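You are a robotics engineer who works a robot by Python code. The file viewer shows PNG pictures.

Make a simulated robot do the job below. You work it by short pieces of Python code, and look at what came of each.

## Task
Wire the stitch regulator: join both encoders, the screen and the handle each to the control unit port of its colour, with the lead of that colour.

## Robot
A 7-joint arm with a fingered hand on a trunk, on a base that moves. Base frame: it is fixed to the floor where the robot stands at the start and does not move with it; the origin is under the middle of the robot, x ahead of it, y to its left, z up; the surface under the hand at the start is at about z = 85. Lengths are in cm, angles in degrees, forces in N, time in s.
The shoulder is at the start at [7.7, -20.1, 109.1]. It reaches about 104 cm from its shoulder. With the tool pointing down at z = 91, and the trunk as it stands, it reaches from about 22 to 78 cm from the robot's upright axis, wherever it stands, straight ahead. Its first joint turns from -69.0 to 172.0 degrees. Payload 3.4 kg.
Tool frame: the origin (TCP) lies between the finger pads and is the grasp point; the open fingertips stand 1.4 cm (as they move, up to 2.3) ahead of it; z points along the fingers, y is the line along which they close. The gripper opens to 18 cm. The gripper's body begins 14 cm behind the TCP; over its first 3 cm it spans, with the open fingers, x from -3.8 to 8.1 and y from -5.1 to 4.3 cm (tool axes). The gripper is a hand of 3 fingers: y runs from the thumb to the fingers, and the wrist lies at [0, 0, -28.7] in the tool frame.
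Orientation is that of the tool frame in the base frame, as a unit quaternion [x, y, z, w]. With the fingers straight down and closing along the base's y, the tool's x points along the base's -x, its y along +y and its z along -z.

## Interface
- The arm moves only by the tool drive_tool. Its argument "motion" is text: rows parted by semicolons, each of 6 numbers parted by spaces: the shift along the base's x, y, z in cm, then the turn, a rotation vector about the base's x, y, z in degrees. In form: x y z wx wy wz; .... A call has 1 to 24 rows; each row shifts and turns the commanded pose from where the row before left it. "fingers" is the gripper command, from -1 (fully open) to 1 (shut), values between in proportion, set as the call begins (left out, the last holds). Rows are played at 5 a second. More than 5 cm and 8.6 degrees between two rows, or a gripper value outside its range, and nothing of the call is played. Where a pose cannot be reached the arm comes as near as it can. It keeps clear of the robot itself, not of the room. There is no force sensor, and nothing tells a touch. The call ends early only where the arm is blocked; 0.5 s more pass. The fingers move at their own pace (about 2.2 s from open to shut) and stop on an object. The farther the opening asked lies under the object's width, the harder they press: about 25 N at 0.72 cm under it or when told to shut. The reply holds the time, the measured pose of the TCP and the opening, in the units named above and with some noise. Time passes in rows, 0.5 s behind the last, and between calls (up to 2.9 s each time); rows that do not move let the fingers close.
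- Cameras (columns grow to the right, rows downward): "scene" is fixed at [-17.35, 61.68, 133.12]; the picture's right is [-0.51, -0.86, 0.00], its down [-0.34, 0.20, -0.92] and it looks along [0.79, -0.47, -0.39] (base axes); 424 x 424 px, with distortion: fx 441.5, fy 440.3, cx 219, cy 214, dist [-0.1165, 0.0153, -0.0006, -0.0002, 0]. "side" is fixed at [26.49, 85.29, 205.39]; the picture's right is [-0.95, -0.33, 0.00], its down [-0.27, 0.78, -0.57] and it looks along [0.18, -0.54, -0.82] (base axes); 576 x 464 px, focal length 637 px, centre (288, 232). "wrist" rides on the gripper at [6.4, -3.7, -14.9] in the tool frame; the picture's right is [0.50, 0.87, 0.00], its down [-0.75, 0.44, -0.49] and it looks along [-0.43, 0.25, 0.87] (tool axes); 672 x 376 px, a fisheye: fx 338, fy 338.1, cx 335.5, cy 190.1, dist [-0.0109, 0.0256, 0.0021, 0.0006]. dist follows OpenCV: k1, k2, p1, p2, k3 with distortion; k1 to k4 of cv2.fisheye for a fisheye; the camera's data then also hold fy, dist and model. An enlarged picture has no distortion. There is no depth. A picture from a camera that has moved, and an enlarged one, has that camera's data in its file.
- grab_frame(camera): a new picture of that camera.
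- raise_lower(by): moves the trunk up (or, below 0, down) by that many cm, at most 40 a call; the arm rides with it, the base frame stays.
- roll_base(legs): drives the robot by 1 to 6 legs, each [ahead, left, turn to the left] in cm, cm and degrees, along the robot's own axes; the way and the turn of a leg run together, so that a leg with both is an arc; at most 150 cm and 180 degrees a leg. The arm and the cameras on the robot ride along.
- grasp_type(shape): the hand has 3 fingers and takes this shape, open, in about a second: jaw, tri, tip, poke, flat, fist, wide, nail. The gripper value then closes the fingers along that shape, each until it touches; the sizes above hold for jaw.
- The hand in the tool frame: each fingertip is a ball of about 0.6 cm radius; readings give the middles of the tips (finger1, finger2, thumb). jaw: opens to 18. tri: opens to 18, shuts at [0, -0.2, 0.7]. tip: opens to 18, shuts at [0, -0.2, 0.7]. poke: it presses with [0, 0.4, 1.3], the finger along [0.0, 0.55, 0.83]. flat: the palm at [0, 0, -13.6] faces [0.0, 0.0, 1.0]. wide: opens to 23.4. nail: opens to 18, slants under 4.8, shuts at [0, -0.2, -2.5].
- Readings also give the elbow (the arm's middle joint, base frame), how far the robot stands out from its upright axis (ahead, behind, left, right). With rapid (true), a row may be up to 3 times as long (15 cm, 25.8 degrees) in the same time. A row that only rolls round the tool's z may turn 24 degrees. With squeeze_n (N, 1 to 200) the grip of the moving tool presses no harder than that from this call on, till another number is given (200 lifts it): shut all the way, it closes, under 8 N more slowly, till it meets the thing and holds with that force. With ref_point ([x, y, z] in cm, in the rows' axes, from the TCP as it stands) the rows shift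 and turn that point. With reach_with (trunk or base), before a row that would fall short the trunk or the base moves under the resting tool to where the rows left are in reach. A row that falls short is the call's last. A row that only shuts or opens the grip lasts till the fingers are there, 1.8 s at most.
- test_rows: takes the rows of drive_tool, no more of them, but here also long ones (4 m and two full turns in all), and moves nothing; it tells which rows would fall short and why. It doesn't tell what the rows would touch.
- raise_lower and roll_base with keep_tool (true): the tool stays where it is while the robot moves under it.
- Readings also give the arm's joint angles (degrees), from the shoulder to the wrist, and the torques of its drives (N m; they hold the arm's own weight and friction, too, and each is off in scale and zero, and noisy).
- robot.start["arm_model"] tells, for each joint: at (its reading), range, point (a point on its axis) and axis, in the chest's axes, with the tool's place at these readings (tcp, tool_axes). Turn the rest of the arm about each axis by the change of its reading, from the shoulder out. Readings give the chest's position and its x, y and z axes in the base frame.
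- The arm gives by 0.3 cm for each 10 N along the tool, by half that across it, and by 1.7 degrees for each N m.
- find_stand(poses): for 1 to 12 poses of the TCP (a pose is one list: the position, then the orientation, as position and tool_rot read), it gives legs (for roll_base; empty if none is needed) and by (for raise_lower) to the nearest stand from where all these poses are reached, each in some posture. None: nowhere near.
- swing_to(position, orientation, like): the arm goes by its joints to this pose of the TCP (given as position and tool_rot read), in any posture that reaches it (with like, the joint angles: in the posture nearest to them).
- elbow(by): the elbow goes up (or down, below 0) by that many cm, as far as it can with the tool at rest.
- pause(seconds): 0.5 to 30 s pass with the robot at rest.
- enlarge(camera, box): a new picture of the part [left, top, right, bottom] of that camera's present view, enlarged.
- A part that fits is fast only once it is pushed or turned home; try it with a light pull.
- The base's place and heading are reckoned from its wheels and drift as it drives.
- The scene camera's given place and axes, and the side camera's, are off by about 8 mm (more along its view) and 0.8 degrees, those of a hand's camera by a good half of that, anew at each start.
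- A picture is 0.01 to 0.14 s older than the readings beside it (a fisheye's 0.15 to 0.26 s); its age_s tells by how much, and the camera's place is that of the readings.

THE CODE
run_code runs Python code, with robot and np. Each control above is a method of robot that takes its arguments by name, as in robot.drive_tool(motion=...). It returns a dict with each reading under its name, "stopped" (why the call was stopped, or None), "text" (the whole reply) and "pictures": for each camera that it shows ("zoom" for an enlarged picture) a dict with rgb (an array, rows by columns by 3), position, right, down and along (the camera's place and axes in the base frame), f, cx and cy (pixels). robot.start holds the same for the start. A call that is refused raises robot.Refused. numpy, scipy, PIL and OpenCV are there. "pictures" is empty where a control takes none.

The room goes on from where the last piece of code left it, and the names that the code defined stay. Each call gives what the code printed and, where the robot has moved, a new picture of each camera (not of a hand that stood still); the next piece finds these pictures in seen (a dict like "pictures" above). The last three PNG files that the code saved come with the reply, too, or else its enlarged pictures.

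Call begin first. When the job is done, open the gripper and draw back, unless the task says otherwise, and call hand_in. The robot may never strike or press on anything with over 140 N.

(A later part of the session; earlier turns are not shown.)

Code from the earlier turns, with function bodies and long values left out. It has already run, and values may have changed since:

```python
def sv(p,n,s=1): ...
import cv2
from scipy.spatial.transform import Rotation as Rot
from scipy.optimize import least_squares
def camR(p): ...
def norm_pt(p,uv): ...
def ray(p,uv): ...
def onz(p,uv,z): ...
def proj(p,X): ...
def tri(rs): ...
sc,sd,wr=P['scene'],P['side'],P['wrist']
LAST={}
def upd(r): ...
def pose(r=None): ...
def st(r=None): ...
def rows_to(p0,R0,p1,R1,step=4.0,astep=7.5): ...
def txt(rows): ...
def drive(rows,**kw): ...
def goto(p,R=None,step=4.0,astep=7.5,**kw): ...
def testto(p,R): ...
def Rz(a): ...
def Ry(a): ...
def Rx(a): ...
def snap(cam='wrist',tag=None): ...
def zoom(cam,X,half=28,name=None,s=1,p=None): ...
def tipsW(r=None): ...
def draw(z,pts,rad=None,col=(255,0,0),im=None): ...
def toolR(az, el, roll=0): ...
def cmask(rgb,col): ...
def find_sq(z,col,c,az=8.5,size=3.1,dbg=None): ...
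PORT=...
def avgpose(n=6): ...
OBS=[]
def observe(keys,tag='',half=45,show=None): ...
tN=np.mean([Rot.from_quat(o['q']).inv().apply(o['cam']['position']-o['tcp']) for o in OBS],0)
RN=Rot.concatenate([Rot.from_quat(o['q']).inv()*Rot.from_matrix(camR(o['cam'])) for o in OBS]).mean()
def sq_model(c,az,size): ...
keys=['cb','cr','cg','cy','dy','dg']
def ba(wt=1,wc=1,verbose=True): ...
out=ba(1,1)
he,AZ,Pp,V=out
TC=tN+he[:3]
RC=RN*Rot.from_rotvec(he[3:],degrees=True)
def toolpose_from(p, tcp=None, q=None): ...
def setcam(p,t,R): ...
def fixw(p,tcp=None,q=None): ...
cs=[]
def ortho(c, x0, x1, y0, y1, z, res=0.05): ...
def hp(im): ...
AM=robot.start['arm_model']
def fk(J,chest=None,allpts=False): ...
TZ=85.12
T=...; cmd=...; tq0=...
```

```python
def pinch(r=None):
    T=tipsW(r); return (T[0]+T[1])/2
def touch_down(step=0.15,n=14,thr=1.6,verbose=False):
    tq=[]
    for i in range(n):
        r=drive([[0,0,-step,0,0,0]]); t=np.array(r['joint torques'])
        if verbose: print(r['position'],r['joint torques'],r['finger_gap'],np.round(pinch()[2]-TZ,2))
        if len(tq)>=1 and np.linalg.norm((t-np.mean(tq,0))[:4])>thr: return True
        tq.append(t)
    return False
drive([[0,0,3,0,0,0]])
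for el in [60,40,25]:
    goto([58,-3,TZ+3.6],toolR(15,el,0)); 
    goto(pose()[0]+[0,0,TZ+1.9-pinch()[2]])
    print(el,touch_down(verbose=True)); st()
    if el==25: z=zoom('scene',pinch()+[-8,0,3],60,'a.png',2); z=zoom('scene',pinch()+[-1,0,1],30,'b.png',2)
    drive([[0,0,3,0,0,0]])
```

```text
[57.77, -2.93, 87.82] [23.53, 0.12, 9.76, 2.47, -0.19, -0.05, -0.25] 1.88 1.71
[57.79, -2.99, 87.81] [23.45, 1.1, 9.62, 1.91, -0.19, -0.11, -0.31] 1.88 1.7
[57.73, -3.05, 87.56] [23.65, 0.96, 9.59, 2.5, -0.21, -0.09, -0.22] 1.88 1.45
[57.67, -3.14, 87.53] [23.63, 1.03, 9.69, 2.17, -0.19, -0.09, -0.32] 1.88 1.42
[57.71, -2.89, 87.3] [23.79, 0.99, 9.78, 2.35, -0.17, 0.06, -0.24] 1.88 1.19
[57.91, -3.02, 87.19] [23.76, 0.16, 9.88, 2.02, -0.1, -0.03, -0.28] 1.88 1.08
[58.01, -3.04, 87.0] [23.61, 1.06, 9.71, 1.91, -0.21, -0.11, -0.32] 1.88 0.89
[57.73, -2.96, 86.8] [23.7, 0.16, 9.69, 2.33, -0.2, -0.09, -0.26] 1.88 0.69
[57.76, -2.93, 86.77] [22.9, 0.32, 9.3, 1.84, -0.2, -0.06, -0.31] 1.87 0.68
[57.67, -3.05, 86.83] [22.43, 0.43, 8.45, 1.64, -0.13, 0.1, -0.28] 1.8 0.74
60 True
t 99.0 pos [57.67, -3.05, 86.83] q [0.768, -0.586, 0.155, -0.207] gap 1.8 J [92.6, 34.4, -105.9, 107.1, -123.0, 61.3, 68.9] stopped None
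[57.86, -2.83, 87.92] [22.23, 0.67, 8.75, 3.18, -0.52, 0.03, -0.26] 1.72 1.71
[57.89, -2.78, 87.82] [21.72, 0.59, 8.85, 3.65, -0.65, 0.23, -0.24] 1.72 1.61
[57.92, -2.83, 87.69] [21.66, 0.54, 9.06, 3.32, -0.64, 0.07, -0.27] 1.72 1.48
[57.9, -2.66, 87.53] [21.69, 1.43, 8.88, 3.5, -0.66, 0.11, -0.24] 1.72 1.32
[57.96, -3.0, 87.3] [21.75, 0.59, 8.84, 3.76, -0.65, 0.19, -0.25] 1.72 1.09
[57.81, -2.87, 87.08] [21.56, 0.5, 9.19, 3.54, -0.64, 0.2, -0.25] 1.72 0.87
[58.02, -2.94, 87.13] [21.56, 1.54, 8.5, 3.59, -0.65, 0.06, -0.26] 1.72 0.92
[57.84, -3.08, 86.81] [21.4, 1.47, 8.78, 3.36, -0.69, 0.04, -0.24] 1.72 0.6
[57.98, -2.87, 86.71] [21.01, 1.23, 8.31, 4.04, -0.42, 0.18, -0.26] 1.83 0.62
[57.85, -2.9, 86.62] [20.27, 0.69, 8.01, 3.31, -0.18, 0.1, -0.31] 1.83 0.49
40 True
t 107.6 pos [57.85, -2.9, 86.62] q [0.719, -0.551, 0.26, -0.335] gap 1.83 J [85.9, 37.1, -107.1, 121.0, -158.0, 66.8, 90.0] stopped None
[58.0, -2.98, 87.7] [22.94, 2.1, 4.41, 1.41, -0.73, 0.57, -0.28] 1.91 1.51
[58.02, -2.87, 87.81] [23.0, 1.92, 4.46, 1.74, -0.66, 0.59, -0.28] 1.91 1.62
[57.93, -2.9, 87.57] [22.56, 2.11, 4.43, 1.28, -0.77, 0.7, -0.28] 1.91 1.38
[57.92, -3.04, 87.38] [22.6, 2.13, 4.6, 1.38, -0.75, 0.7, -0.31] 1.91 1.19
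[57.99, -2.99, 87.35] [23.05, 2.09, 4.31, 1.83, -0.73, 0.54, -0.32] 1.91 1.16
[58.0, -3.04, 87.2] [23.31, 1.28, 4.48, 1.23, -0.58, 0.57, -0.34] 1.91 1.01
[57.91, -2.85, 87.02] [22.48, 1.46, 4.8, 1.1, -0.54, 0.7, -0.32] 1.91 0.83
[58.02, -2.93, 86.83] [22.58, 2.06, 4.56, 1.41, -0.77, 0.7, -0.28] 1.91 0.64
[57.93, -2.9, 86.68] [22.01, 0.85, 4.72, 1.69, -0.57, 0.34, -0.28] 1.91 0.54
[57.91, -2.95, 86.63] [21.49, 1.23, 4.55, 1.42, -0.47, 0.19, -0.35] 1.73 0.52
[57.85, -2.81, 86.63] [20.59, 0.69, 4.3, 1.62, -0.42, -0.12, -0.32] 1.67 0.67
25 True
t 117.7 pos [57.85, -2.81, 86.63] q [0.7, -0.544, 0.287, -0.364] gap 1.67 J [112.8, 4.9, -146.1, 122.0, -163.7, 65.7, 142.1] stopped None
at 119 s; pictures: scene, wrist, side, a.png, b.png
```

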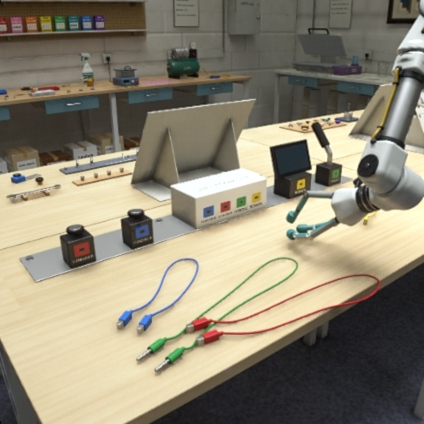

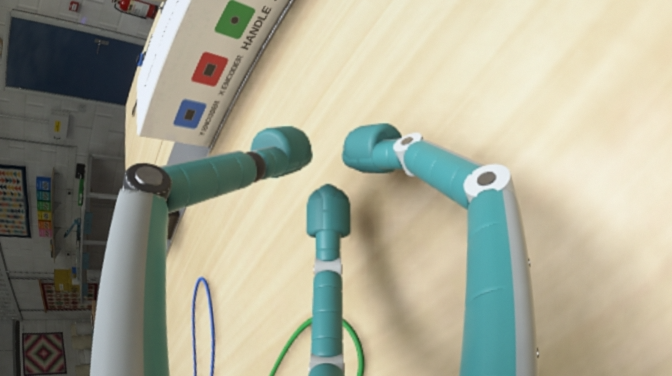

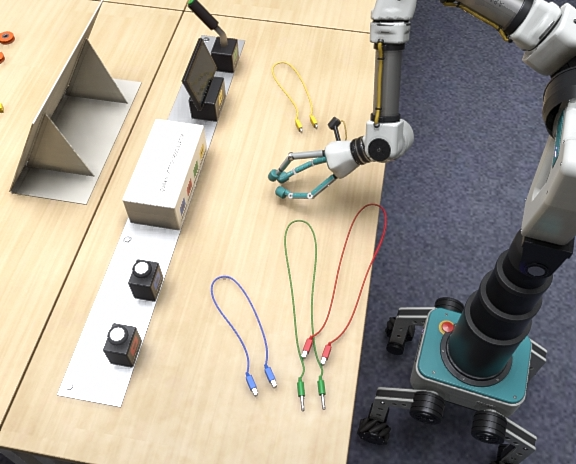

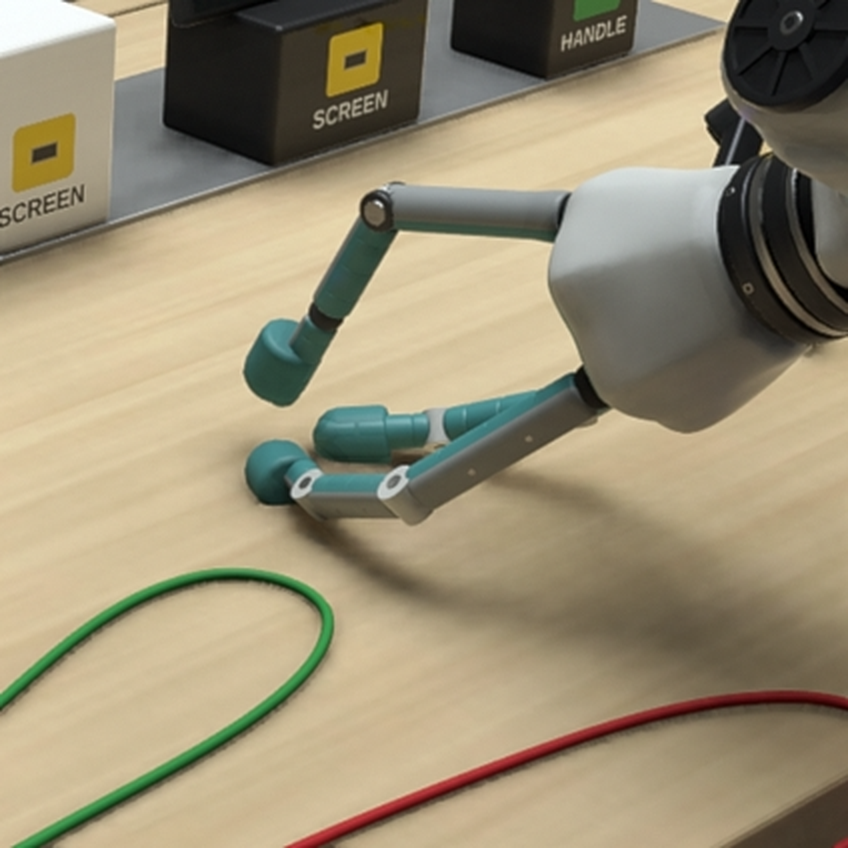

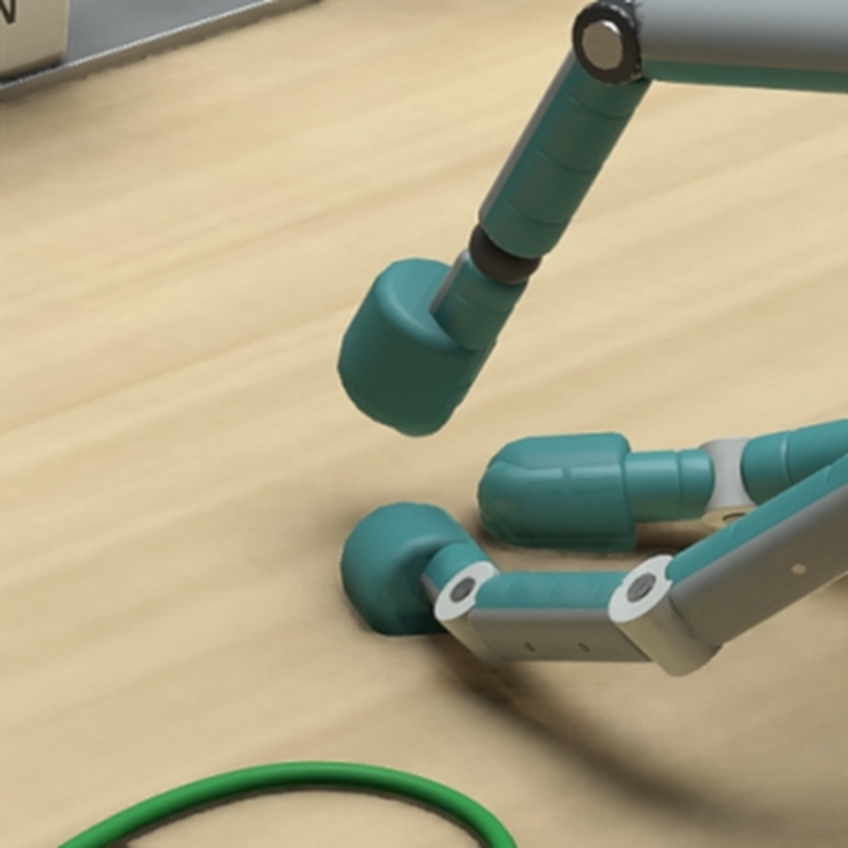

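```python
def azel(R=None):
    R=R or pose()[1]; z=R.apply([0,0,1]); az=np.degrees(np.arctan2(z[1],z[0])); el=-np.degrees(np.arcsin(z[2]))
    return round(az,1),round(el,1),round((toolR(az,el).inv()*R).as_rotvec(degrees=True)[2],1)
def st(r=None):
    r=r or LAST
    print('t',r['t'],'pos',np.round(r['position'],2),'az/el/roll',[float(v) for v in azel(Rot.from_quat(r['tool_rot']))],'gap',r['finger_gap'],'J',r['joint angles'],r['stopped'] or '')
def wview():
    p=robot.grab_frame(camera='wrist')['pictures']['wrist']; return fixw(p)
def wzoom(c,X,half=32):
    u=proj(c,X)[0]; cx=np.clip(u[0],half,672-half); cy=np.clip(u[1],half,376-half)
    z=robot.enlarge(camera='wrist',box=[int(cx-half),int(cy-half),int(cx+half),int(cy+half)])['pictures']['zoom']
    return setcam(z,*c['tool'])
goto([58,-5,96],toolR(15,60),fingers=-0.2); st()
YV=[]
for p_,a in [([60,-24,93],(90,85,0)),([60,-30,92],(110,55,0)),([57,-27,92],(30,65,0))]:
    t=testto(p_,toolR(*a)); 
    if not t.startswith('every'): print(a,t); continue
    goto(p_,toolR(*a)); upd(robot.pause(seconds=0.6)); st()
    c=wview(); z=wzoom(c,[60,-26.7,86],55); YV.append(z); sv(z,'v%d.png'%len(YV))
```

```text
t 121.4 pos [57.93 -4.93 95.93] az/el/roll [14.7, 60.1, -0.2] gap 10.88 J [134.8, 16.1, -146.6, 109.7, -94.6, 29.1, 75.7] 
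t 124.7 pos [ 60.03 -23.87  92.96] az/el/roll [91.3, 84.6, 1.1] gap 10.89 J [107.0, 45.8, -119.9, 79.7, -71.2, 71.2, -62.4] 
t 126.9 pos [ 60.03 -30.02  91.83] az/el/roll [110.2, 55.5, 0.3] gap 10.89 J [89.7, 49.8, -109.2, 52.0, -45.8, 86.3, -115.5] 
t 130.9 pos [ 56.96 -27.15  92.42] az/el/roll [29.3, 65.0, -0.5] gap 10.89 J [104.8, 67.9, -117.1, 103.8, -91.8, 49.6, 6.1]
at 131 s; pictures: scene, wrist, side, v1.png, v2.png, v3.png
```

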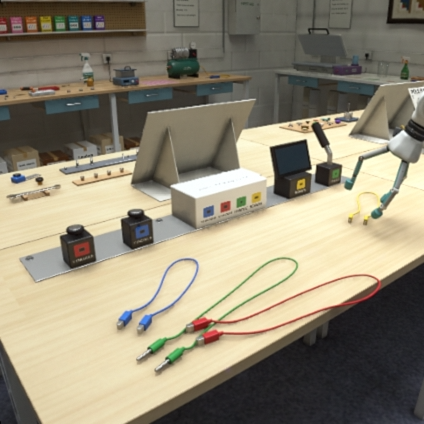

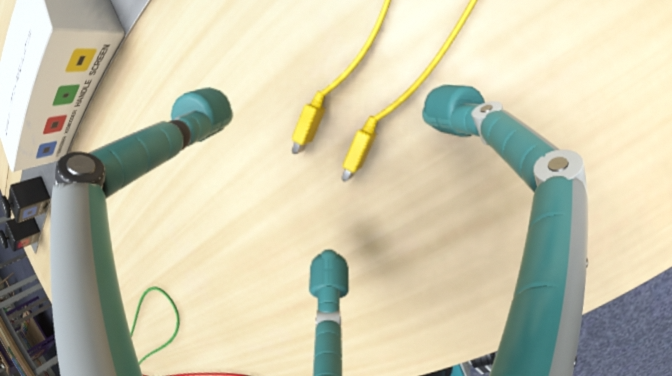

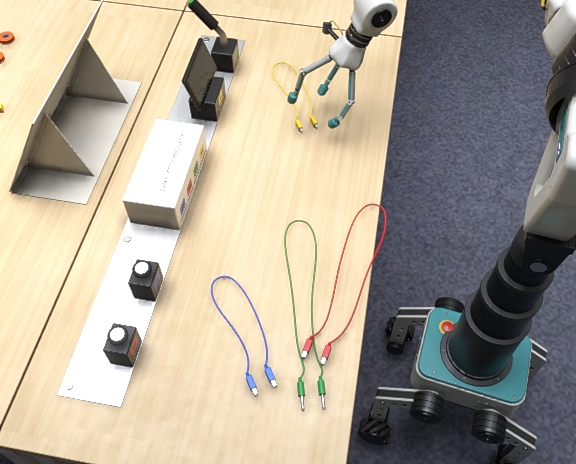

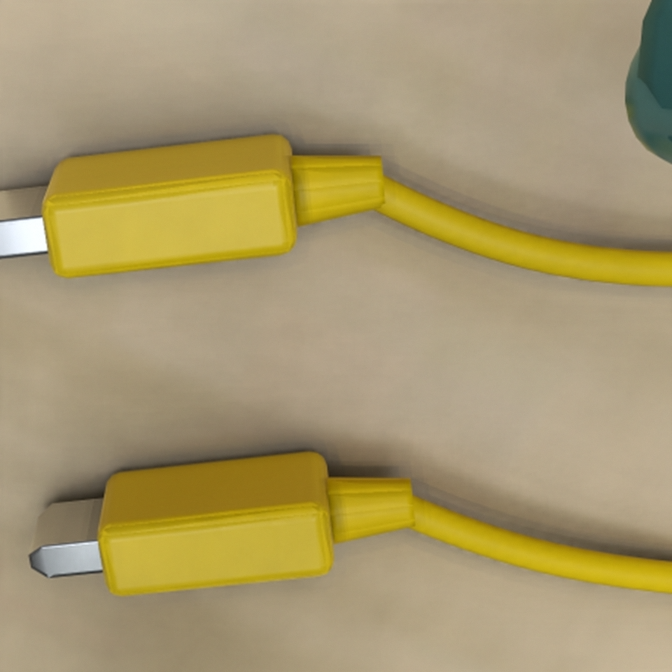

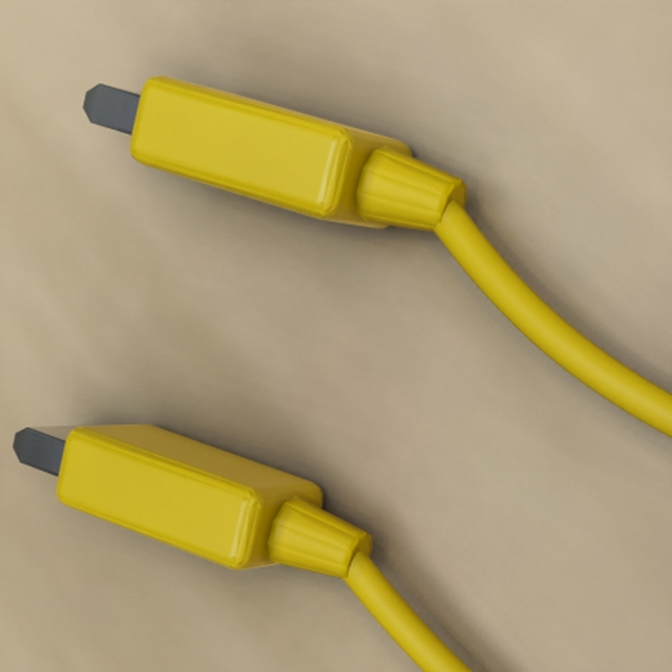

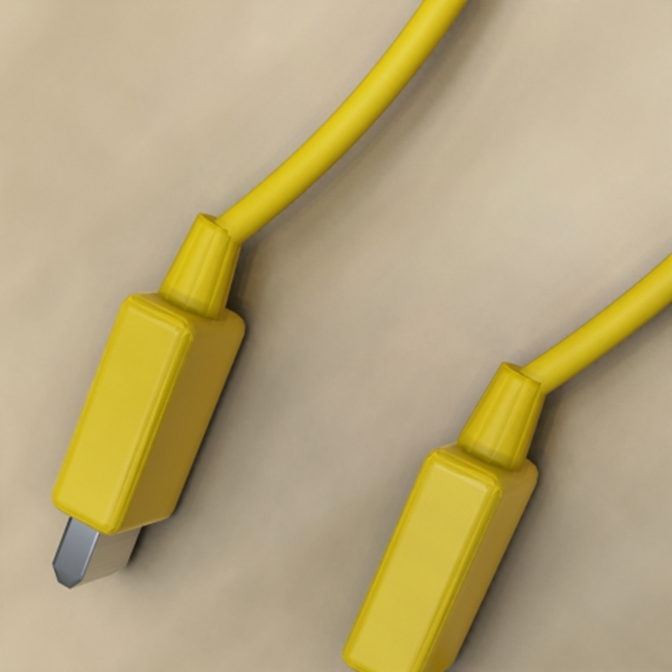

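```python
from scipy.spatial import ConvexHull
from scipy.ndimage import map_coordinates
def fib(n):
    i=np.arange(n)+.5; ph=np.arccos(1-2*i/n); th=np.pi*(1+5**.5)*i
    return np.c_[np.cos(th)*np.sin(ph),np.sin(th)*np.sin(ph),np.cos(ph)]
SPH=np.r_[fib(120),np.eye(3),-np.eye(3)]
def ring(x,r,n=32): a=np.arange(n)*2*np.pi/n; return np.c_[np.full(n,x),r*np.cos(a),r*np.sin(a)]
def rect(x,w,h): return np.array([[x,a*w/2,b*h/2] for a,b in [(1,1),(-1,1),(-1,-1),(1,-1)]])
DIM={'y':dict(L=2.6,W=1.7,H=0.9,rr=0.13,Lr=0.9,r1=0.4,r2=0.27,Lm=1.0,Wm=1.2,Hm=0.45,ch=0.15),
     'b':dict(L=2.8,W=1.6,H=1.2,rr=0.13,Lr=0.9,r1=0.4,r2=0.27,Lm=1.4,Wm=1.1,Hm=0.8,ch=0.2),
     'g':dict(L=3.2,W=1.4,H=1.4,rr=0.05,Lr=0.9,r1=0.4,r2=0.27,Lm=3.0,Wm=.62,Hm=.62,ch=0.15,round=True)}
DIM['r']=DIM['b']
def parts(d):
    L,W,H,rr=d['L'],d['W'],d['H'],d['rr']
    if d.get('round'):
        body=np.r_[ring(0,W/2-rr),ring(-rr,W/2),ring(-L+rr,W/2),ring(-L,W/2-rr)]
        met=np.r_[ring(0,d['Wm']/2),ring(d['Lm']-d['ch'],d['Wm']/2),ring(d['Lm'],d['Wm']/2-d['ch'])]
    else:
        body=SPH*rr+np.where(SPH>=0,1,-1)*[L/2-rr,W/2-rr,H/2-rr]+[-L/2,0,0]
        body=np.r_[body,np.concatenate([np.sign(s)*(np.array([L,W,H])/2-rr)+np.eye(3)*s*rr+[-L/2,0,0] for s in np.array(np.meshgrid([1,-1],[1,-1],[1,-1])).T.reshape(-1,3)])]
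        met=np.r_[rect(0,d['Wm'],d['Hm']),rect(d['Lm']-d['ch'],d['Wm'],d['Hm']),rect(d['Lm'],d['Wm']-2*d['ch'],d['Hm']-2*d['ch'])]
    rel=np.r_[ring(-L,d['r1'],16),ring(-L-d['Lr'],d['r2'],16)]
    return [body,rel,met]
def tealmask(rgb):
    h=cv2.cvtColor(cv2.GaussianBlur(rgb,(3,3),0),cv2.COLOR_RGB2HSV)
    return cv2.morphologyEx(((h[...,0]>=78)&(h[...,0]<=99)&(h[...,1]>50)).astype(np.uint8),cv2.MORPH_OPEN,np.ones((3,3),np.uint8))
def plugmask(rgb,col):
    h=cv2.cvtColor(cv2.GaussianBlur(rgb,(3,3),0),cv2.COLOR_RGB2HSV).astype(int); H,S,V=h[...,0],h[...,1],h[...,2]
    if col=='y': return ((H>=19)&(H<=34)&(S>135)&(V>40)).astype(np.uint8)
    if col=='g': return ((H>=40)&(H<=76)&(S>60)&(V>20)).astype(np.uint8)
    if col=='r': return (((H<=7)|(H>=168))&(S>100)&(V>30)).astype(np.uint8)
    if col=='b': return ((H>=101)&(H<=124)&(S>80)&(V>30)).astype(np.uint8)
def plugR(az,pitch=0,roll=0): return Rz(az)*Ry(-pitch)*Rx(roll)
def plug_ang(R):
    a=R.as_euler('ZYX',degrees=True); return np.round([a[0],-a[1],a[2]],1)
def outline(z,t,R,d):
    out=[]
    for P_ in parts(d):
        u=proj(z,R.apply(P_)+t); out.append((u,ConvexHull(u).vertices))
    return out
def samples(z,col,t,R,d,rng,metal):
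    if '_m'+col not in z: z['_m'+col]=cv2.GaussianBlur(plugmask(z['rgb'],col).astype(np.float32),(0,0),0.8); z['_t']=cv2.dilate(tealmask(z['rgb']),np.ones((5,5),np.uint8)); z['_f']=cv2.GaussianBlur(z['rgb'].astype(np.float32),(0,0),1.0)
    M,Tm=z['_m'+col],z['_t']; Hh,Ww=M.shape
    ol=outline(z,t,R,d); polys=[u[v].astype(np.float32) for u,v in ol]; S=[]
    pxcm=z['f']/((t-z['position'])@z['along']); N=max(3,int(rng*pxcm)); ss=np.arange(-N,N+1)
    metfront=(np.array(z['position'])-t)@R.apply([1,0,0])>0
    for k,(u,v) in enumerate(ol):
        if k==2 and not metal: continue
        cen=u[v].mean(0); acc=0
        for i,j in zip(v,np.roll(v,-1)):
            e=u[j]-u[i]; l=np.linalg.norm(e)
            if l<1e-6: continue
            n=np.array([e[1],-e[0]])/l
            if n@(u[i]-cen)<0: n=-n
            sp=max(0.07*pxcm,2.5)
            while acc<l:
                s=acc/l; acc+=sp; q=u[i]+s*e
                if not(N+4<q[0]<Ww-N-5 and N+4<q[1]<Hh-N-5): continue
                if any(m!=k and (m!=2 or metfront) and cv2.pointPolygonTest(polys[m],(float(q[0]),float(q[1])),True)>-2 for m in range(3)): continue
                L=q+ss[:,None]*n
                if k<2:
                    pr=map_coordinates(M,[L[:,1],L[:,0]],order=1); ix=np.where((pr[:-1]>=.5)&(pr[1:]<.5))[0]
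                    if not len(ix): continue
                    a=ix[np.argmin(abs(ss[ix]))]; off=ss[a]+(pr[a]-.5)/(pr[a]-pr[a+1])
                else:
                    pr=np.array([map_coordinates(z['_f'][...,c],[L[:,1],L[:,0]],order=1) for c in range(3)]); g=np.linalg.norm(np.diff(pr,axis=1),axis=0)
                    a=np.argmax(g)
                    if g[a]<6 or a==0 or a==len(g)-1: continue
                    off=ss[a]+.5+0.5*(g[a-1]-g[a+1])/(g[a-1]-2*g[a]+g[a+1]-1e-9)
                w=q+off*n; w2=np.clip(np.round(w+2*n).astype(int),0,[Ww-1,Hh-1])
                if Tm[w2[1],w2[0]] or Tm[int(w[1]),int(w[0])]: continue
                if 'skip' in z and z['skip'][int(w[1]),int(w[0])]: continue
                S.append((k,i,j,s,w[0],w[1],n[0],n[1],pxcm))
            acc-=l
    return np.array(S).reshape(-1,9)
def fitplug(views,col,t,R,free=(),prior=None,rngs=(.5,.35,.2,.12,.08,.06),metal=True,d=None,quiet=False):
    d=dict(d or DIM[col]); t=np.array(t,float)
    for rng in rngs:
        Ss=[samples(z,col,t,R,d,rng,metal and rng<=.12) for z in views]
        def un(x):
            dd=dict(d)
            for f,v in zip(free,x[6:]): dd[f]=d[f]+v
            return t+x[:3],Rot.from_rotvec(x[3:6]/2)*R,dd
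        def res(x):
            t1,R1,dd=un(x); Ps=[R1.apply(P_)+t1 for P_ in parts(dd)]; r=[]
            for z,S in zip(views,Ss):
                for k in range(3):
                    s=S[S[:,0]==k]
                    if not len(s): continue
                    X=Ps[k][s[:,1].astype(int)]*(1-s[:,3:4])+Ps[k][s[:,2].astype(int)]*s[:,3:4]
                    r.append(((proj(z,X)-s[:,4:6])*s[:,6:8]).sum(1)/s[:,8]*z.get('w',1))
            r.append(x*0.05)
            if prior: r.append(prior(t1,R1,dd))
            return np.concatenate(r)
        s=least_squares(res,np.zeros(6+len(free)),loss='cauchy',f_scale=rng/4,max_nfev=15)
        t,R,d=un(s.x)
    if not quiet: print('plug',t,'az/pitch/roll',plug_ang(R),'n',[len(S) for S in Ss],'med',round(float(np.median(abs(s.fun))),4),{f:round(float(d[f]),3) for f in free})
    for z,S in zip(views,Ss): z['_S']=S
    return t,R,d
def overlay(z,t,R,d,im=None,pts=True):
    im=z['rgb'].copy() if im is None else im
    for u,v in outline(z,t,R,d): cv2.polylines(im,[np.round(u[v]*16).astype(np.int32)],True,(255,0,255),1,cv2.LINE_AA,4)
    if pts:
        for s in z.get('_S',[]): cv2.circle(im,(int(round(s[4])),int(round(s[5]))),1,(255,255,255),-1)
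    return im
def tile(ims,h=520,name='a.png'):
    sv(np.concatenate([cv2.resize(i,(int(i.shape[1]*h/i.shape[0]),h),interpolation=cv2.INTER_AREA if i.shape[0]>h else cv2.INTER_CUBIC) for i in ims],1),name)
def init_on_table(z,front,rear,h,roll):
    a=onz(z,front,TZ+h); b=onz(z,rear,TZ+h); az=np.degrees(np.arctan2(*(a-b)[[1,0]])); a[2]=TZ+h/2
    return a,plugR(az,0,roll)
YP=[]
for f_,r_ in [((138,122),(340,175)),((62,465),(250,528))]:
    t,R=init_on_table(YV[1],f_,r_,1.7,90)
    YP.append(fitplug(YV,'y',t,R,free=('L','W','H','Lr','r1','r2','Lm','Wm','Hm')))
ims=[]
for z in YV:
    im=None
    for y in YP: im=overlay(z,*y,im=im,pts=False)
    ims.append(im)
tile(ims)
```

```text
plug [ 59.67 -23.17  85.95] az/pitch/roll [128.    0.4  89.9] n [145, 116, 170] med 0.0057 {'L': 2.724, 'W': 1.905, 'H': 0.923, 'Lr': 1.15, 'r1': 0.427, 'r2': 0.276, 'Lm': 0.969, 'Wm': 1.32, 'Hm': 0.405}
plug [ 56.51 -25.74  85.95] az/pitch/roll [128.8   0.2  90.4] n [171, 116, 104] med 0.0042 {'L': 2.772, 'W': 1.807, 'H': 0.964, 'Lr': 1.078, 'r1': 0.429, 'r2': 0.291, 'Lm': 0.945, 'Wm': 1.394, 'Hm': 0.319}
at 131 s; pictures: a.png
```

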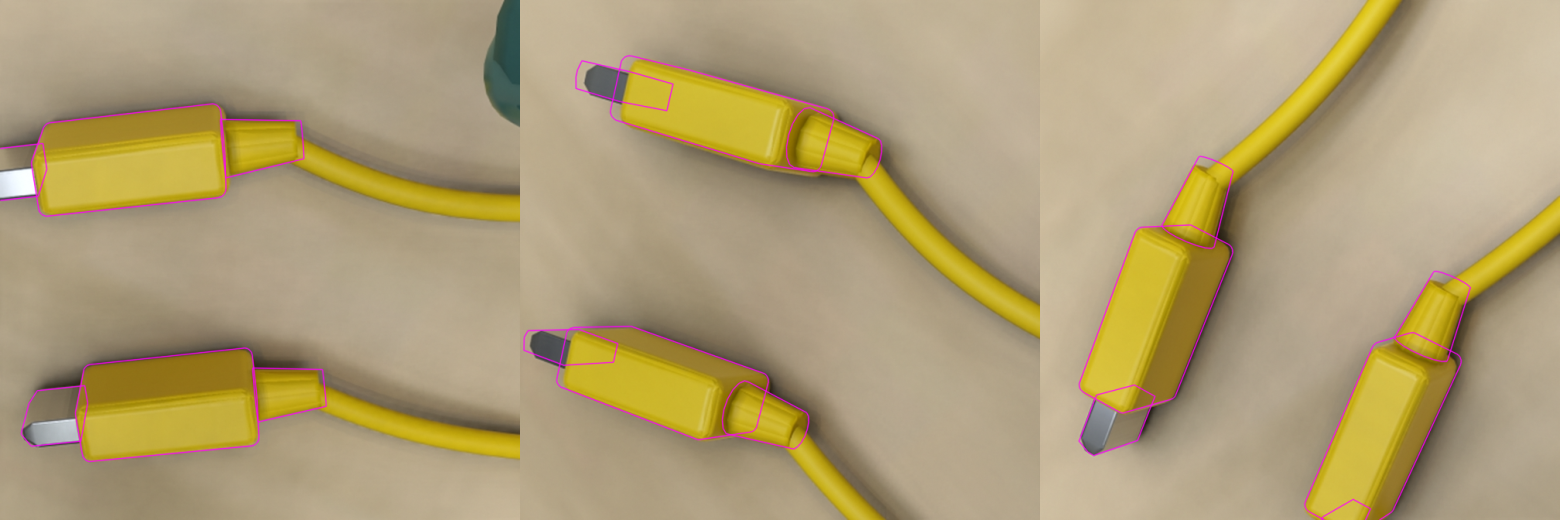

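```python
def fitplug(views,col,t,R,free=(),prior=None,rngs=(.5,.35,.2,.12,.08,.06),metal=True,d=None,quiet=False,shift=True):
    d=dict(d or DIM[col]); t=np.array(t,float); nf=len(free); nv=len(views)
    for z in views: z['position']=z.setdefault('p0',np.array(z['position'],float)).copy()
    sh=np.zeros((nv,3)); ws=np.array([z.get('ws',0.15) for z in views])[:,None]
    shift=shift and nv>1
    for rng in rngs:
        for z,s_ in zip(views,sh): z['position']=z['p0']+s_
        Ss=[samples(z,col,t,R,d,rng,metal and rng<=.12) for z in views]
        def un(x):
            dd=dict(d)
            for f,v in zip(free,x[6:]): dd[f]=d[f]+v
            return t+x[:3],Rot.from_rotvec(x[3:6]/2)*R,dd,(x[6+nf:].reshape(nv,3) if shift else np.zeros((nv,3)))
        def res(x):
            t1,R1,dd,ds=un(x); Ps=[R1.apply(P_)+t1 for P_ in parts(dd)]; r=[]; f=rng/4
            for z,S,e in zip(views,Ss,ds):
                if not len(S): continue
                X=np.zeros((len(S),3))
                for k in range(3):
                    m=S[:,0]==k; s=S[m]
                    if len(s): X[m]=Ps[k][s[:,1].astype(int)]*(1-s[:,3:4])+Ps[k][s[:,2].astype(int)]*s[:,3:4]
                a=((proj(z,X-e)-S[:,4:6])*S[:,6:8]).sum(1)/S[:,8]*z.get('w',1)
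                r.append(np.sign(a)*f*np.sqrt(np.log1p((a/f)**2)))
            r.append(x[:6+nf]*0.05); r.append(((sh+ds)*ws*3).ravel())
            if prior: r.append(prior(t1,R1,dd))
            return np.concatenate(r)
        s=least_squares(res,np.zeros(6+nf+(3*nv if shift else 0)),max_nfev=12)
        t,R,d,ds=un(s.x); sh=sh+ds
    for z,S,s_ in zip(views,Ss,sh): z['_S']=S; z['position']=z['p0']+s_
    if not quiet: print('plug',t,'az/pitch/roll',plug_ang(R),'n',[len(S) for S in Ss],'med',round(float(np.median(abs(s.fun))),4),{f:round(float(d[f]),3) for f in free},'sh',np.round(np.linalg.norm(sh,axis=1),2))
    return t,R,d
DIM['y'].update(L=2.7,W=1.8,H=0.95,Lr=1.0,r1=.43,r2=.28,Lm=1.0,Wm=1.2,Hm=.45)
for i in range(2):
    YP[i]=fitplug(YV,'y',*YP[i][:2],free=('L','W','H','Lr','r1','r2','Lm','Wm','Hm','rr'),rngs=(.3,.2,.12,.1,.08,.06,.05))
ims=[overlay(z,*YP[1]) for z in YV]
tile(ims)
```

```text
plug [ 59.67 -23.17  85.88] az/pitch/roll [127.9   0.3  90.2] n [148, 146, 175] med 0.0037 {'L': 2.779, 'W': 1.858, 'H': 0.983, 'Lr': 1.003, 'r1': 0.42, 'r2': 0.298, 'Lm': 0.931, 'Wm': 1.258, 'Hm': 0.429, 'rr': 0.197} sh [0.02 0.07 0.07]
plug [ 56.48 -25.72  85.89] az/pitch/roll [128.8   0.3  90.2] n [171, 151, 115] med 0.0034 {'L': 2.79, 'W': 1.86, 'H': 0.992, 'Lr': 0.995, 'r1': 0.43, 'r2': 0.303, 'Lm': 0.932, 'Wm': 1.247, 'Hm': 0.401, 'rr': 0.206} sh [0.03 0.07 0.06]
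at 131 s; pictures: a.png
```

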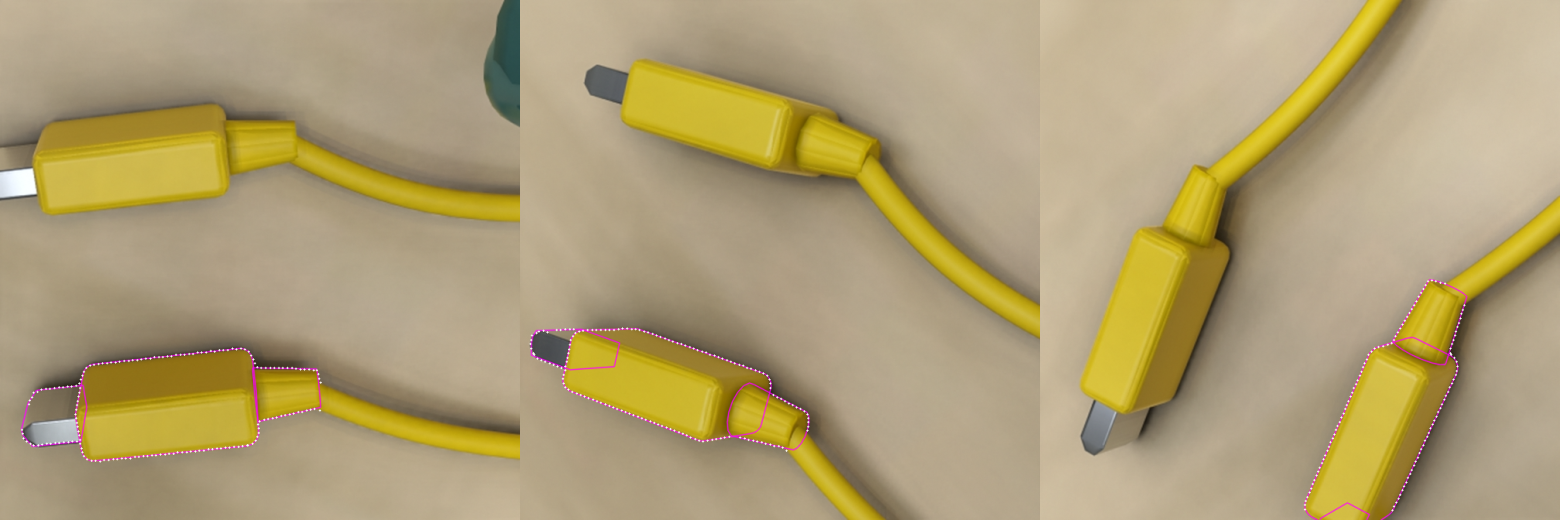

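```python
DIM['y'].update(L=2.79,W=1.85,H=0.99,Lr=1.0,r1=.425,r2=.30,Lm=0.94,Wm=1.23,Hm=.43,rr=0.2)
TZ=85.03
A_at=np.array(AM['at']);A_pt=np.array(AM['point']);A_ax=np.array(AM['axis']);A_ax/=np.linalg.norm(A_ax,axis=1)[:,None];A_rg=np.array(AM['range'])
A_K=np.array([[[0,-a[2],a[1]],[a[2],0,-a[0]],[-a[1],a[0],0]] for a in A_ax]);A_K2=A_K@A_K
A_T=Rot.from_matrix(np.array(AM['tool_axes']).T).as_matrix();A_tcp=np.array(AM['tcp'])
def fkc(J):
    R=np.eye(3);t=np.zeros(3);pts=np.zeros((7,3));axs=np.zeros((7,3));q=np.radians(J-A_at)
    for i in range(7):
        pts[i]=R@A_pt[i]+t;axs[i]=R@A_ax[i];Ri=np.eye(3)+np.sin(q[i])*A_K[i]+(1-np.cos(q[i]))*A_K2[i];t=R@(A_pt[i]-Ri@A_pt[i])+t;R=R@Ri
    return R@A_tcp+t,R@A_T,pts,axs
def chest_at(bx,by,hd,up):
    # up: trunk height over the start
    x=np.interp(up,[-20,0,15,34],[14,6.05,1.22,0]);pit=np.interp(up,[-20,0,15,34],[26,11.25,2.32,0])
    return np.array([bx,by,0])+Rz(hd).apply([x,0,109.28+up*0.987]),(Rz(hd)*Ry(pit)).as_matrix()
def chest_now(): return np.array(LAST['chest position']),np.array(LAST['chest axes']).T
MID=A_rg.mean(1);HALF=(A_rg[:,1]-A_rg[:,0])/2
def ik(p,R,ch,J0,it=60,null=0.15):
    cp,C=ch;pt=C.T@(np.array(p)-cp);Rt=C.T@R.as_matrix();J=np.array(J0,float)
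    for k in range(it):
        pp,RR,pts,axs=fkc(J);e=np.r_[(pt-pp)/30,cv2.Rodrigues(Rt@RR.T)[0].ravel()]
        Jm=np.r_[np.cross(axs,pp-pts).T/30,axs.T];Pi=Jm.T@np.linalg.inv(Jm@Jm.T+1e-3*np.eye(6))
        dq=Pi@e
        if k<it-12: dq+=(np.eye(7)-Pi@Jm)@(-((J-MID)/HALF)**5*null*3)
        J=np.clip(J+np.degrees(dq*min(1,0.4/(abs(dq).max()+1e-9))),A_rg[:,0],A_rg[:,1])
    pp,RR,pts,axs=fkc(J);err=np.linalg.norm(pt-pp)+30*np.linalg.norm(cv2.Rodrigues(Rt@RR.T)[0])
    return J,err,(HALF-abs(J-MID)).min(),pts@C.T+cp,axs@C.T
def ik_all(p,R,ch,elbow_min=104):
    sols=[]
    for J0 in ([100,45,-100,85,-80,70,0],[100,45,-100,85,-80,70,130],[100,45,-100,85,-80,70,-130],[100,45,-100,85,60,-70,0],[100,45,-100,85,60,-70,130],[100,45,-100,85,60,-70,-130],[100,45,-100,85,-140,70,90],[100,45,-100,85,0,70,-130]):
        J,e,m,pts,axs=ik(p,R,ch,J0,40)
        if e<0.1 and pts[3][2]>elbow_min and not any(abs(J-s[1]).max()<25 for s in sols): sols.append((round(m),np.round(J),np.round(pts[3])))
    return sorted(sols,key=lambda s:-s[0])
print(onz(sc,(310,347),0),onz(sc,(326,337),0),onz(sc,(25,424),60))
pk=(np.array([58,-27.6,86.6]),toolR(128.8-12,28,0))
for up in [5,15,30]:
  for b in [(8,-20,0),(8,-40,0),(12,-40,8),(14,-55,8),(12,-40,40)]:
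    ch=chest_at(*b,up)
    print(up,b,'pick',ik_all(*pk,ch)[:1])
    print('     ins',ik_all(PORT['cy']-[3,0,0],toolR(-15,12,-90),ch)[:2])
```

```text
[ 97.36 -54.25   0.  ] [ 98.83 -65.4    0.  ] [56.01 64.3  60.  ]
5 (8, -20, 0) pick []
     ins [(9, array([  98.,  -10., -127.,   95.,   26., -106., -136.]), array([ 51., -31., 112.])), (4, array([ 110.,  -19., -122.,   83., -142.,   98.,   37.]), array([ 49., -25., 120.]))]
5 (8, -40, 0) pick [(4, array([ 121.,   11., -143.,   83., -154.,  -58.,   58.]), array([ 50., -65., 126.]))]
     ins []
5 (12, -40, 8) pick [(1, array([ 126.,   23., -146.,   98., -154.,  -49.,   55.]), array([ 55., -67., 128.]))]
     ins []
5 (14, -55, 8) pick [(8, array([ 122.,    7., -139.,   91., -145.,  -41.,   58.]), array([ 59., -71., 127.]))]
     ins []
5 (12, -40, 40) pick [(27, array([  53.,   93.,  -80.,  117.,  -23.,   42., -107.]), array([ 55., -80., 114.]))]
     ins [(9, array([ 110.,   -3., -131.,   75., -125.,  106.,   43.]), array([ 56., -24., 120.])), (4, array([ 107.,    2., -136.,   94.,   56., -111., -119.]), array([ 58., -26., 118.]))]
15 (8, -20, 0) pick [(30, array([  60.,   42.,  -79.,   63.,  -44.,   85., -111.]), array([ 37., -63., 108.]))]
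     ins [(16, array([  68.,   -7., -116.,   74.,   -1.,  -99., -149.]), array([ 45., -32., 107.])), (3, array([  89.,  -20., -127.,   69., -152.,   92.,   36.]), array([ 46., -24., 120.]))]
15 (8, -40, 0) pick [(42, array([ 59.,  24., -77.,  62., -51.,  73., -98.]), array([ 42., -72., 105.]))]
     ins []
15 (12, -40, 8) pick [(50, array([ 53.,  38., -73.,  79., -53.,  65., -93.]), array([ 46., -77., 104.]))]
     ins []
15 (14, -55, 8) pick [(45, array([ 60.,  22., -85.,  73., -51.,  53., -88.]), array([ 52., -81., 105.]))]
     ins []
15 (12, -40, 40) pick [(40, array([  30.,   81.,  -69.,  104.,  -24.,   42., -114.]), array([ 55., -79., 117.]))]
     ins [(14, array([  89.,   -5., -130.,   58., -136.,  101.,   39.]), array([ 52., -24., 120.])), (3, array([  76.,    5., -122.,   72.,   28., -112., -133.]), array([ 55., -30., 112.]))]
30 (8, -20, 0) pick [(26, array([  51.,   26.,  -81.,   31.,  -46.,   89., -130.]), array([ 38., -54., 116.]))]
     ins [(8, array([  41.,  -15., -101.,   36.,  -30.,  -77., -148.]), array([ 33., -27., 111.]))]
30 (8, -40, 0) pick [(34, array([ 46.,  11., -56.,  56., 106., -80.,  86.]), array([ 38., -65., 114.]))]
     ins []
30 (12, -40, 8) pick [(47, array([  42.,   27.,  -72.,   55.,  -54.,   68., -111.]), array([ 43., -70., 113.]))]
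     ins []
30 (14, -55, 8) pick [(34, array([  44.,   11.,  -74.,   47.,  -58.,   61., -106.]), array([ 46., -75., 112.]))]
     ins []
30 (12, -40, 40) pick [(52, array([  11.,   61.,  -53.,   81.,  -35.,   49., -120.]), array([ 52., -75., 119.]))]
     ins [(11, array([  48.,  -12., -103.,   21.,   -1.,  -88., -140.]), array([ 40., -28., 113.])), (4, array([  60.,  -19., -126.,   12., -151.,   83.,   32.]), array([ 39., -24., 119.]))]
at 131 s; pictures: none, as the robot has not moved
```

```python
pk=(np.array([58,-27.6,86.6]),toolR(128.8-12,28,-120))
for up in [5,15,25]:
  for b in [(0,0,0),(8,-10,0),(8,-20,8),(10,-30,8),(12,-40,8)]:
    ch=chest_at(*b,up)
    f=lambda s:[(m,list(J.astype(int).tolist())) for m,J,e in s]
    print(up,b,'pick',f(ik_all(*pk,ch,100)[:3]))
    print('     insC',f(ik_all(PORT['cy']-[3,0,0],toolR(33,12,-30),ch,100)[:2]))
    print('     insD',f(ik_all(PORT['dy']-[3,0,0],toolR(33,12,-30),ch,100)[:2]))
```

```text
5 (0, 0, 0) pick [(5, [85, 45, -103, 35, -29, 110, 113]), (3, [79, 46, -63, 53, 132, -112, -40])]
     insC [(45, [72, 51, -92, 99, -40, -19, -95])]
     insD [(30, [102, 61, -117, 84, -129, -16, 10])]
5 (8, -10, 0) pick [(27, [83, 58, -96, 75, -32, 88, 127]), (21, [63, 56, -51, 90, 134, -94, -24])]
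     insC [(30, [71, 44, -97, 114, -29, -41, -110])]
     insD [(39, [56, 64, -74, 105, -52, -10, -90])]
5 (8, -20, 8) pick [(38, [80, 64, -95, 88, -32, 75, 134]), (32, [53, 60, -43, 102, 131, -83, -15])]
     insC []
     insD [(30, [63, 64, -88, 114, -39, -29, -100])]
5 (10, -30, 8) pick [(33, [84, 57, -101, 95, -31, 62, 139])]
     insC []
     insD [(27, [67, 51, -94, 117, -30, -44, -110])]
5 (12, -40, 8) pick [(30, [90, 47, -109, 98, -26, 49, 142])]
     insC []
     insD []
15 (0, 0, 0) pick []
     insC [(64, [46, 41, -64, 79, -97, -2, -54])]
     insD [(34, [81, 51, -113, 67, -127, -26, 7]), (33, [59, 56, -85, 88, 83, 10, 139])]
15 (8, -10, 0) pick [(25, [67, 48, -95, 57, -34, 90, 117]), (19, [54, 47, -55, 74, 127, -96, -35])]
     insC [(49, [52, 39, -90, 95, -47, -30, -99])]
     insD [(56, [56, 57, -83, 88, -105, -12, -34])]
15 (8, -20, 8) pick [(39, [64, 55, -92, 72, -33, 76, 124]), (30, [44, 51, -46, 88, 124, -85, -25])]
     insC [(48, [53, 34, -92, 96, -39, -42, -105])]
     insD [(49, [39, 54, -71, 95, -60, -19, -88])]
15 (10, -30, 8) pick [(41, [66, 49, -96, 79, -33, 64, 131]), (38, [43, 44, -47, 96, 117, -77, -16])]
     insC [(44, [54, 21, -95, 90, -35, -49, -108])]
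     insD [(46, [50, 45, -88, 98, -46, -35, -99])]
15 (12, -40, 8) pick [(45, [45, 36, -52, 99, 110, -70, -7]), (37, [70, 40, -102, 83, -31, 53, 135])]
     insC [(29, [54, 6, -95, 79, -32, -53, -110])]
     insD [(48, [53, 32, -93, 96, -39, -45, -106])]
25 (0, 0, 0) pick []
     insC [(54, [57, 36, -93, 63, -107, -20, -29])]
     insD [(38, [27, 23, -14, 48, -58, 38, -134]), (35, [68, 41, -112, 48, -126, -36, 7])]
25 (8, -10, 0) pick [(21, [58, 37, -93, 37, -35, 94, 107]), (18, [50, 38, -56, 57, 120, -97, -47])]
     insC [(55, [38, 32, -77, 77, -76, -20, -80]), (45, [20, 22, -47, 77, -80, -3, -99])]
     insD [(52, [55, 48, -94, 73, -112, -24, -25])]
25 (8, -20, 8) pick [(36, [54, 46, -89, 56, -34, 79, 115]), (29, [39, 43, -47, 74, 118, -86, -36])]
     insC [(51, [40, 28, -84, 78, -60, -33, -92])]
     insD [(62, [30, 45, -61, 79, -102, -14, -53]), (18, [21, 41, -40, 84, -146, 0, -18])]
25 (10, -30, 8) pick [(48, [55, 41, -91, 64, -35, 67, 122]), (37, [38, 37, -48, 83, 113, -78, -27])]
     insC [(39, [43, 16, -88, 72, -53, -39, -97])]
     insD [(61, [38, 38, -78, 81, -69, -27, -82]), (52, [19, 29, -49, 81, -73, -12, -99])]
25 (12, -40, 8) pick [(44, [56, 34, -95, 68, -35, 58, 128]), (44, [38, 30, -52, 86, 107, -71, -19])]
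     insC [(25, [43, 2, -89, 60, -52, -41, -99])]
     insD [(50, [40, 27, -84, 79, -58, -35, -94])]
at 131 s; pictures: none, as the robot has not moved
```

```python
goto([60,-8,100],toolR(15,60,-20)); goto([66,0,98],toolR(25,30,-30)); upd(robot.pause(seconds=0.6)); st()
def armpts(J=None):
    cp,C=chest_now(); pp,RR,pts,axs=fkc(np.array(J if J is not None else LAST['joint angles'])); 
    p=C@pp+cp; Rw=C@RR
    return p,Rw,pts@C.T+cp,axs@C.T
p_,Rw,pts,axs=armpts(); Wc=p_-28.7*Rw[:,2]
print(Wc,pts[4:],axs[4:])
ims=[]
for cam,h in [('scene',70),('side',75)]:
    z=zoom(cam,Wc+[3,0,0],h)
    im=draw(z,[Wc],5.5); im=draw(z,[Wc+axs[5]*k for k in(5,10)],col=(0,255,0),im=im); im=draw(z,[Wc-axs[5]*k for k in(5,10)],col=(0,0,255),im=im); im=draw(z,[Wc-axs[4]*k for k in(10,20,30)]+[p_],col=(255,0,255),im=im); ims.append(im)
tile(ims,640)
```

```text
t 135.6 pos [66.06  0.03 97.95] az/el/roll [24.7, 29.8, -30.2] gap 10.89 J [100.5, 38.6, -108.9, 115.8, -153.6, 49.3, 54.1] 
[ 42.89 -10.16 112.44] [[ 40.52 -32.03 124.46]
 [ 42.88 -10.17 112.44]
 [ 47.22  -8.17 109.72]] [[ 0.23  0.94 -0.26]
 [-0.49 -0.12 -0.86]
 [ 0.79  0.36 -0.5 ]]
at 136 s; pictures: scene, wrist, side, a.png
```

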